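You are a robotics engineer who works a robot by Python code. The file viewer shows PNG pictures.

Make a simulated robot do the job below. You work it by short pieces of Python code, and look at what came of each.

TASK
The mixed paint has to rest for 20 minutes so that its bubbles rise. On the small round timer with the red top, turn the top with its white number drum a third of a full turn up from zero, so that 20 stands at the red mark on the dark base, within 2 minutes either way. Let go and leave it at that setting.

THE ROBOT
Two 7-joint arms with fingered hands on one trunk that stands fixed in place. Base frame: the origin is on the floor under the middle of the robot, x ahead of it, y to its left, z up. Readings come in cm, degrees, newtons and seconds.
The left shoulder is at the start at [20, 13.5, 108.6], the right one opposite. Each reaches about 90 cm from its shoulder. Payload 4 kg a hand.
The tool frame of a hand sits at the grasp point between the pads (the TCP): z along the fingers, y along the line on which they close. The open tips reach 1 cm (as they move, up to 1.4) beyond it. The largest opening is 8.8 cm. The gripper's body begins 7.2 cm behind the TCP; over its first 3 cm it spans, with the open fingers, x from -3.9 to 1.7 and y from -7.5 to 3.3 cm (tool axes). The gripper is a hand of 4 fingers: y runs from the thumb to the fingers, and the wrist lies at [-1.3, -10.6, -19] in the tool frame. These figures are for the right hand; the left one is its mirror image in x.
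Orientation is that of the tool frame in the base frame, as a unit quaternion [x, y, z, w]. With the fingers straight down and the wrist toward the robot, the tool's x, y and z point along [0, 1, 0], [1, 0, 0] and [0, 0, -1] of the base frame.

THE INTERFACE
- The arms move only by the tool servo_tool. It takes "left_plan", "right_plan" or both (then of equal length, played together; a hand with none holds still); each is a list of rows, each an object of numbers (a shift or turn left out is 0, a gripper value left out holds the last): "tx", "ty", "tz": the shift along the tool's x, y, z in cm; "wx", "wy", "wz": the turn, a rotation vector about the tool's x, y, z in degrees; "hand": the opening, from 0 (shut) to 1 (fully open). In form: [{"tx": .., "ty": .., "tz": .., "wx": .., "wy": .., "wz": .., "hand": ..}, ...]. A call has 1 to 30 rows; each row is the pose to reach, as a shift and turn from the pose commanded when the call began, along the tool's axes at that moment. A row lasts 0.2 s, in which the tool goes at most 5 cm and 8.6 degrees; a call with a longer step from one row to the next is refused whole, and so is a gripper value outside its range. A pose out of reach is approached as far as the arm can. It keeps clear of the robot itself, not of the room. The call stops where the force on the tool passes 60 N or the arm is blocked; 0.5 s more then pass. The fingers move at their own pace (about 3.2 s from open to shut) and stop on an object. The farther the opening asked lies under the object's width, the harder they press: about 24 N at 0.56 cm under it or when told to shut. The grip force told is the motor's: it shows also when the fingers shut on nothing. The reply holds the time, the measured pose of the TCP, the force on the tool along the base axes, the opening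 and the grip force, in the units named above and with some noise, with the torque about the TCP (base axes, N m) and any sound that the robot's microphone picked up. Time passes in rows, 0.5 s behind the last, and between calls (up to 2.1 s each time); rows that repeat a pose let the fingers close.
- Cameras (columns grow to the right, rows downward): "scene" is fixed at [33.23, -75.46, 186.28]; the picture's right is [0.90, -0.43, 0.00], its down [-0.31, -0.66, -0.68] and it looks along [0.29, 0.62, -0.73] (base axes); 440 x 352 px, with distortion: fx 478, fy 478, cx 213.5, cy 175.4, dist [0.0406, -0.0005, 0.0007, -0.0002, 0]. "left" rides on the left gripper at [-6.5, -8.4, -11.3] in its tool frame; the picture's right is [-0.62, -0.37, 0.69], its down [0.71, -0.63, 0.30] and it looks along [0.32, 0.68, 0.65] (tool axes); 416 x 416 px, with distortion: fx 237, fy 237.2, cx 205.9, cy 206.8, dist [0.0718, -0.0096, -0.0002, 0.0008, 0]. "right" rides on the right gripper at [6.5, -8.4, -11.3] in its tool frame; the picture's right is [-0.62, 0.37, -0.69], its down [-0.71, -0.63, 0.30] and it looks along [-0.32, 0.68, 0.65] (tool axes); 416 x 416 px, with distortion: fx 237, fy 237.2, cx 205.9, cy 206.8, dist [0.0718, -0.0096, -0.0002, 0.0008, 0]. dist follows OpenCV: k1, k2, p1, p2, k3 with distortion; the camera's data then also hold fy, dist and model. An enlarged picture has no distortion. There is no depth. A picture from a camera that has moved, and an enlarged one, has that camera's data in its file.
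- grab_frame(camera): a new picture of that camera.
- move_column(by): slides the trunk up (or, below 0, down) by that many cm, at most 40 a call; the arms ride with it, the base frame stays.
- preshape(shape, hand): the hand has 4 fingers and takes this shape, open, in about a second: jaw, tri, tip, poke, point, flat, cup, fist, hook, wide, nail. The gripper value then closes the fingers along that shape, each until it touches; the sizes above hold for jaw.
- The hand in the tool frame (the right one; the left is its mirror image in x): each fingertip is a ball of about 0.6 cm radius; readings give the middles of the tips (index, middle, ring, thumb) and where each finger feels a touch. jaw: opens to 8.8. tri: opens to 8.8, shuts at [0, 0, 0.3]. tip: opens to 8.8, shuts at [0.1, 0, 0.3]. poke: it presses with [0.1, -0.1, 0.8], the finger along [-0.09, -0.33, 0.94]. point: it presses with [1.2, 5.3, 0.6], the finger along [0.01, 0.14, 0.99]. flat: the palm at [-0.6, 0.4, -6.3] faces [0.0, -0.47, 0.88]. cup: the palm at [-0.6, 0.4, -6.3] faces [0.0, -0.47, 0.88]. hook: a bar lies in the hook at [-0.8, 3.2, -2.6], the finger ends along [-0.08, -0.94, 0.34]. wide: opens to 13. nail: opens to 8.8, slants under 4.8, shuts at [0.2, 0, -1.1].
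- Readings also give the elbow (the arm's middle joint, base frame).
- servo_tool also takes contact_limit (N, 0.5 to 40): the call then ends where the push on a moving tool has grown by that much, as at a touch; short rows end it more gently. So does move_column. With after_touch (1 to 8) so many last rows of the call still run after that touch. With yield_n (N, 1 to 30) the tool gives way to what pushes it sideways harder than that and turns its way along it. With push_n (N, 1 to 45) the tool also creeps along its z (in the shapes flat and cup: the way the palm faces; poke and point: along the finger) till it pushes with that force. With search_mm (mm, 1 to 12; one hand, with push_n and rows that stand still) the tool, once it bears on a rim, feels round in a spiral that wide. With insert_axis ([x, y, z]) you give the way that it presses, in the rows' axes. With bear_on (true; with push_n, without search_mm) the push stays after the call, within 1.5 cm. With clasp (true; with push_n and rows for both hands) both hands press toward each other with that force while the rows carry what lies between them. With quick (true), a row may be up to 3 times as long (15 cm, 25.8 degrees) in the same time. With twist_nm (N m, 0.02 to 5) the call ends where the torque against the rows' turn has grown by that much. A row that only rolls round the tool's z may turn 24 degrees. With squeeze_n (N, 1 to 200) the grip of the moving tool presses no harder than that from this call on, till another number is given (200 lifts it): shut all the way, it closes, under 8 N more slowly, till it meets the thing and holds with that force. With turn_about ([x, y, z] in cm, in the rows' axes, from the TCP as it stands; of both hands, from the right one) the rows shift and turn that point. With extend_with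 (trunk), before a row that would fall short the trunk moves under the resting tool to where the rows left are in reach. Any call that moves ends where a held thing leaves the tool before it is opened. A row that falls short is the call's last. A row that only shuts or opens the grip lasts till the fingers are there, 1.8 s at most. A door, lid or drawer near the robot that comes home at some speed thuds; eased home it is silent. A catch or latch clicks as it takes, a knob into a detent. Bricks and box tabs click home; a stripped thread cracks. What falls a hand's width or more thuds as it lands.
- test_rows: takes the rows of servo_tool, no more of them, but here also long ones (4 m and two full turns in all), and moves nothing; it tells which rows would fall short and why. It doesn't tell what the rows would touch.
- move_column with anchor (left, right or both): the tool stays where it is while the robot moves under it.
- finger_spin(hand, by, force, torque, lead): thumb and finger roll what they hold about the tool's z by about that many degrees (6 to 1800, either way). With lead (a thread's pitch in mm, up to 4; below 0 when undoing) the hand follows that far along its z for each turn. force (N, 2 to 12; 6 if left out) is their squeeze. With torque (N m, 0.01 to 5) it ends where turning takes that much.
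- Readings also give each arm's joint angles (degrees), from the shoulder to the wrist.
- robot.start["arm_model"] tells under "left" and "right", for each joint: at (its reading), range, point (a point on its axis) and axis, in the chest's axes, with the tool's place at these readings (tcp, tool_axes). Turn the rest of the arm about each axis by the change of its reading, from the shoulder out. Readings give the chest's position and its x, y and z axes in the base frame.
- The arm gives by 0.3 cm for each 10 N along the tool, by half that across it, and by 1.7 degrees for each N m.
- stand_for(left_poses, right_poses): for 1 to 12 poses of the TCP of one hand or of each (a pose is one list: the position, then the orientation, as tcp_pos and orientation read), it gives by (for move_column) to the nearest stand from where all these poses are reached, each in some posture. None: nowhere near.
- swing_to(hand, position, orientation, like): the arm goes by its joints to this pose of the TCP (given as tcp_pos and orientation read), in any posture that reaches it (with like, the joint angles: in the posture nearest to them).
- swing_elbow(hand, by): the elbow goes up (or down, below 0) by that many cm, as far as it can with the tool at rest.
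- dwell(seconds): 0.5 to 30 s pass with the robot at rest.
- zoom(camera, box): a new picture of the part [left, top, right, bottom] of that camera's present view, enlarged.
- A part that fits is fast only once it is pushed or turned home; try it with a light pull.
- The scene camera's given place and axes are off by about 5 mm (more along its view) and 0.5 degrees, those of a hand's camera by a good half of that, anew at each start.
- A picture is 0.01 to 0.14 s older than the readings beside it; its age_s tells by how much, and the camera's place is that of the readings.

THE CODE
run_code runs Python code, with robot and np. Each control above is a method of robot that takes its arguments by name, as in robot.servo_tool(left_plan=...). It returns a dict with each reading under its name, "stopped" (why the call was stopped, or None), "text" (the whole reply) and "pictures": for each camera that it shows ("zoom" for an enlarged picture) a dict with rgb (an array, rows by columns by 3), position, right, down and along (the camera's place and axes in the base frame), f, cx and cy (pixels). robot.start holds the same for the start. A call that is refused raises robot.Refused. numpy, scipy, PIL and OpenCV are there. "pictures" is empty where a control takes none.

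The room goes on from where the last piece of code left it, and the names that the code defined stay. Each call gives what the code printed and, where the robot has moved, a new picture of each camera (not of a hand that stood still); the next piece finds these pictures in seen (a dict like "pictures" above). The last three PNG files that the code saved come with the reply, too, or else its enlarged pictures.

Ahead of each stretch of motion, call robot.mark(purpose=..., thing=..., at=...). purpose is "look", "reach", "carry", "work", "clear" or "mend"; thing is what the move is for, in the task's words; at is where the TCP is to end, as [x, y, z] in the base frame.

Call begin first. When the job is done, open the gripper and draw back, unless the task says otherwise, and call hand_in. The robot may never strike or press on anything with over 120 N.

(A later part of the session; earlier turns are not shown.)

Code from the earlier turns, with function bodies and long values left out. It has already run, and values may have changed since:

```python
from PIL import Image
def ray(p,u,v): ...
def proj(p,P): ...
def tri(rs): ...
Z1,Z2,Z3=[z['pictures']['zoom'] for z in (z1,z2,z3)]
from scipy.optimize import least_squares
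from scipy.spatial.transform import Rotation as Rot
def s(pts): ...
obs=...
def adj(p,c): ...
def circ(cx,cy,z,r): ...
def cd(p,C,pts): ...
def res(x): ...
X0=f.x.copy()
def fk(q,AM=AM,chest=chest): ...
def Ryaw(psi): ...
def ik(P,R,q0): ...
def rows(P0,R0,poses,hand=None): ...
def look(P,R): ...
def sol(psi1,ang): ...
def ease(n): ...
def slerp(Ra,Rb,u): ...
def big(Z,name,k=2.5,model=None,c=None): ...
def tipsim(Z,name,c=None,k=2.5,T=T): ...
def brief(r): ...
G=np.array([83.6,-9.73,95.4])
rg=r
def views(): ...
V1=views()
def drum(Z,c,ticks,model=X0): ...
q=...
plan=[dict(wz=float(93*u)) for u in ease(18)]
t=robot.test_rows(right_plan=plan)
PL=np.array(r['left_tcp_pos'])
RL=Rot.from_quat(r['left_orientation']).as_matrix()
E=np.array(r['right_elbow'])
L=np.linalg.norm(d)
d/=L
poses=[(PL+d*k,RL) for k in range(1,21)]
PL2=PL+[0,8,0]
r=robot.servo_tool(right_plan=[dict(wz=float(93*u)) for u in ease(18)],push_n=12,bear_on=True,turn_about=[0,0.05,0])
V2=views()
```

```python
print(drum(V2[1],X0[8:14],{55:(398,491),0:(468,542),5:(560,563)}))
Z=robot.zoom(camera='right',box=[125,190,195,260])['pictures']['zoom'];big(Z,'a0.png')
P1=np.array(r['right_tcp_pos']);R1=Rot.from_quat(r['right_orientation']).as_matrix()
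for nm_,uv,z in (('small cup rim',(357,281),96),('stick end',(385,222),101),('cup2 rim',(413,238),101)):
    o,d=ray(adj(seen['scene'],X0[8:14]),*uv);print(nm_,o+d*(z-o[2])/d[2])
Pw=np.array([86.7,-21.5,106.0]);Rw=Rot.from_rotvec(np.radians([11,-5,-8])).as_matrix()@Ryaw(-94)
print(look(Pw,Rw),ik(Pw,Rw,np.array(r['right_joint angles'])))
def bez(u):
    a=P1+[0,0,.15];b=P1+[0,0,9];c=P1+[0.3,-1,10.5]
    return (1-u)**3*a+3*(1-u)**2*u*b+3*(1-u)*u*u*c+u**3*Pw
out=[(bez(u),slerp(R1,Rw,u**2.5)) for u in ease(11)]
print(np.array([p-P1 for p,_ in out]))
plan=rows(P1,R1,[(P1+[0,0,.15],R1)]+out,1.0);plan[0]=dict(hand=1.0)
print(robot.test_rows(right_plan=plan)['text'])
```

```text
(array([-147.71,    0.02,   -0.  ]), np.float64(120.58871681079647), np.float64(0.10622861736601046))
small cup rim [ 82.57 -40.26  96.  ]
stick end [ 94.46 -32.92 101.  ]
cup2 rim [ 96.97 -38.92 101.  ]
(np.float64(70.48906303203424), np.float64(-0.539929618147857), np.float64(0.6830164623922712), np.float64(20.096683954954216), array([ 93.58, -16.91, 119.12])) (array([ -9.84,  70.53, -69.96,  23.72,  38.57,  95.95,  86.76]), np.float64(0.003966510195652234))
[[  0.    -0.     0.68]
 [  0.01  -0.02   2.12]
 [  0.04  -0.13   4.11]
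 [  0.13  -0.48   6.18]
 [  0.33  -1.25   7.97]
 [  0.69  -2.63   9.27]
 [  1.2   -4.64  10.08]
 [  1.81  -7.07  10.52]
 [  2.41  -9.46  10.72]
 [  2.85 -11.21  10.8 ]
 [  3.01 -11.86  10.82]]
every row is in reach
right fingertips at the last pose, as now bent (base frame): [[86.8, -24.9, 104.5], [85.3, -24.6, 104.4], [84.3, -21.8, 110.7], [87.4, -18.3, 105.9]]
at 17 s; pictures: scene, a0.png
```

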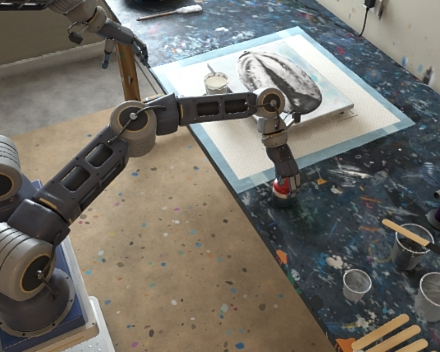

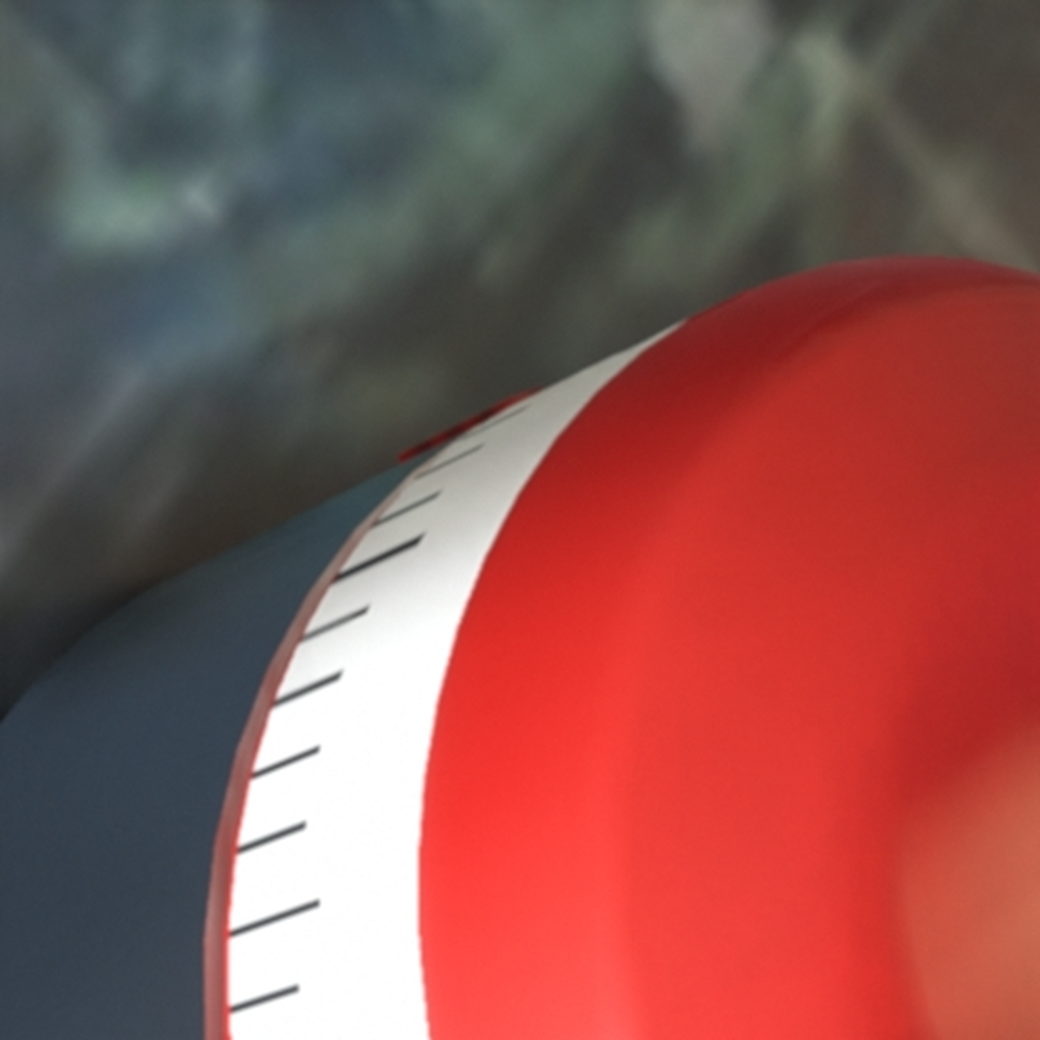

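```python
robot.mark(purpose='clear',thing='timer, left at 20',at=Pw.tolist())
r=robot.servo_tool(right_plan=plan);brief(r)
```

```text
time_s: 20.7
right_tcp_pos: [86.79, -21.73, 105.39]
right_orientation: [0.989, -0.105, 0.036, -0.098]
right_ft_force: [-0.1, -0.7, 0.1]
right_moment: [0.02, -0.03, -0.01]
right_grip_width: 8.45
right_grasp_force: 0.1
right_shape: tri
right_fingertips: [[0.75, 4.89, 0.21], [-0.69, 5.02, 0.2], [-2.04, -0.58, -4.65], [0.01, -5.04, 0.1]]
right_joint angles: [-10.4, 70.3, -67.6, 25.6, 36.3, 94.6, 86.7]
right_elbow: [54.63, -10.92, 119.34]
right joints allow a turn about the tool's z of: [0.0, -170.0]
stopped None
at 21 s; pictures: scene, right
```

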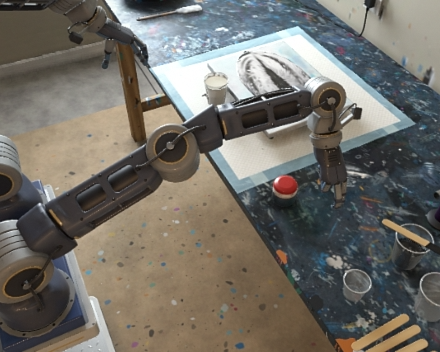

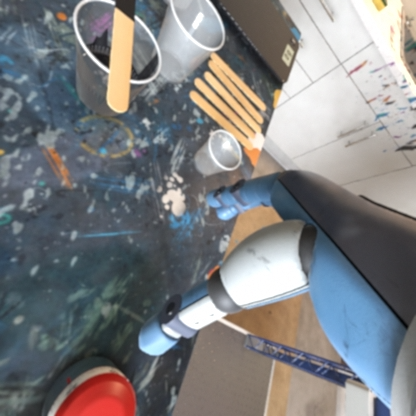

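```python
A=robot.zoom(camera='right',box=[40,346,110,416])['pictures']['zoom']
B=robot.zoom(camera='scene',box=[255,160,315,220])['pictures']['zoom']
g=(255*(A['rgb']/255.)**0.6).astype(np.uint8)
Image.fromarray(g).resize((1040,1040),Image.LANCZOS).rotate(140,Image.BICUBIC).save('a0.png');big(B,'a1.png')
```

```text
at 21 s; pictures: a0.png, a1.png
```

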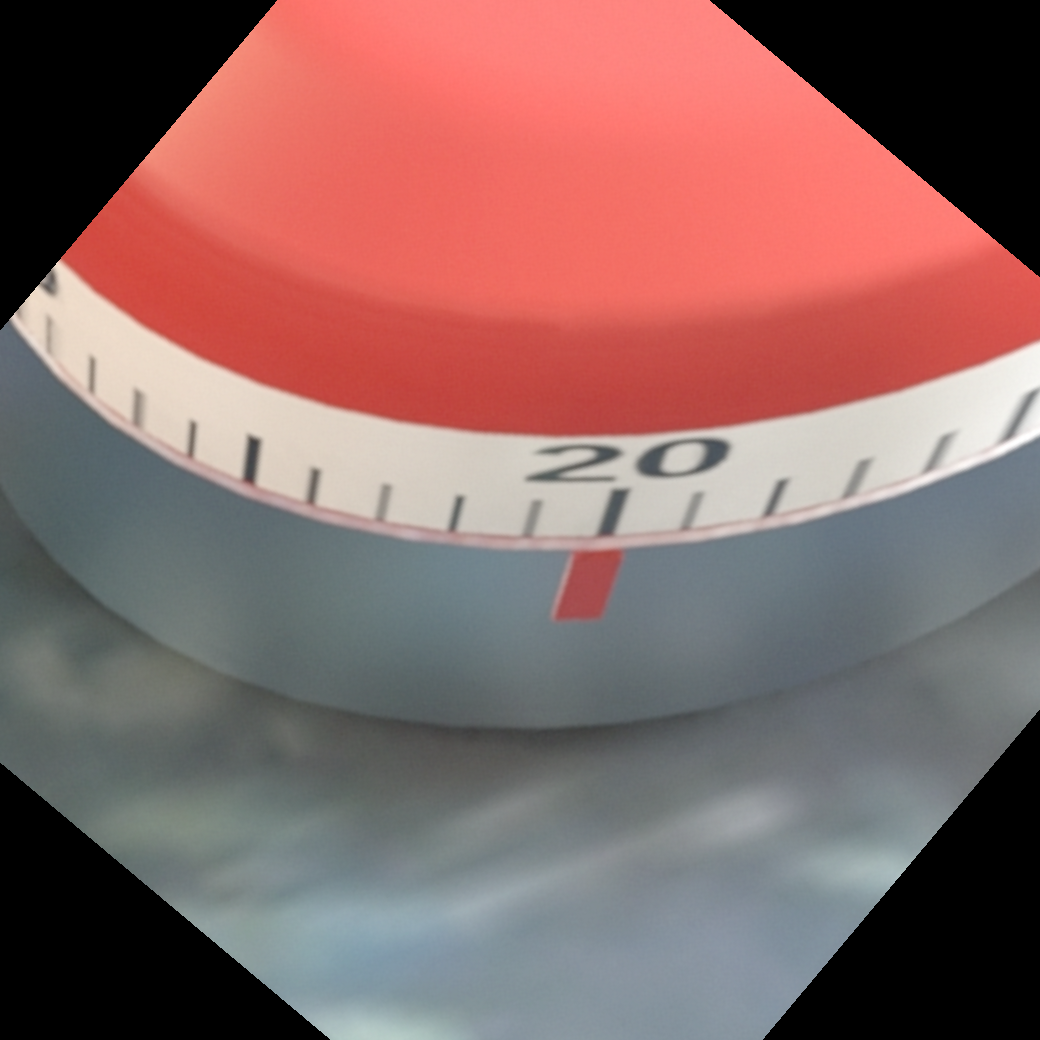

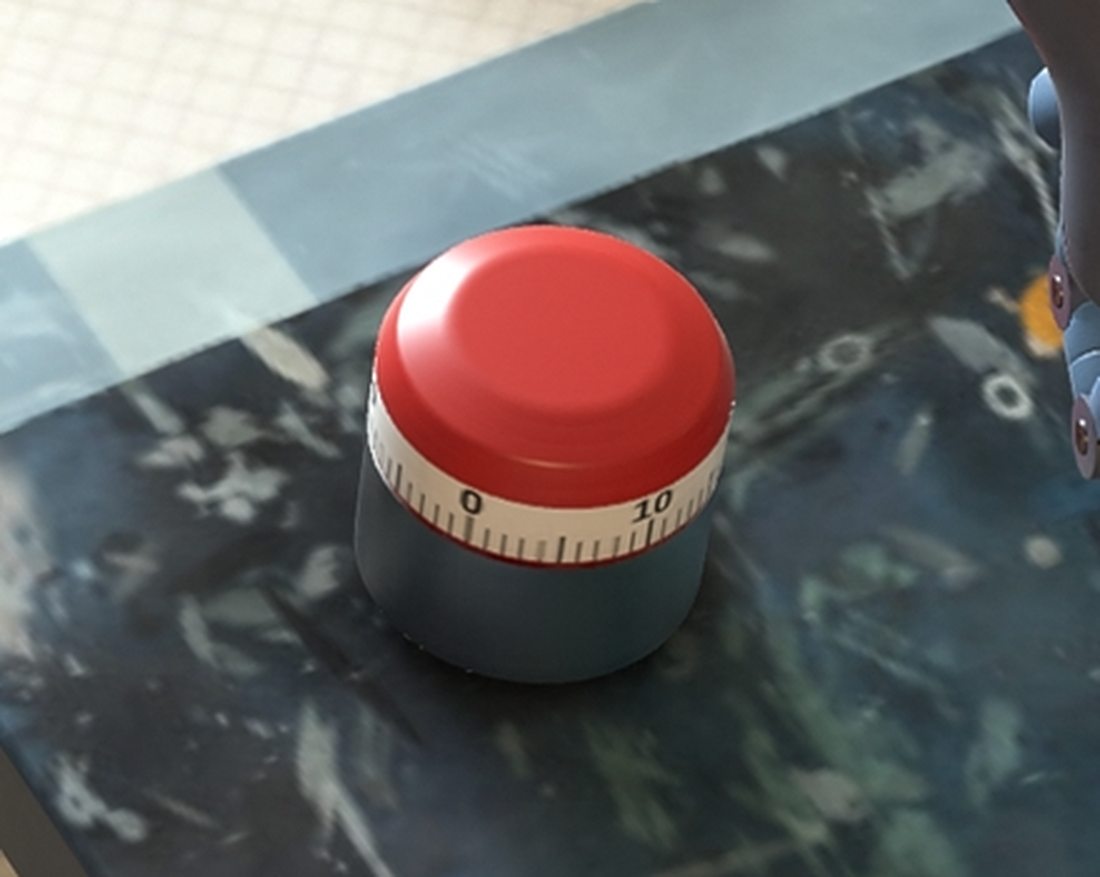

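Request:
hand_in()

```text
Handed in.
```

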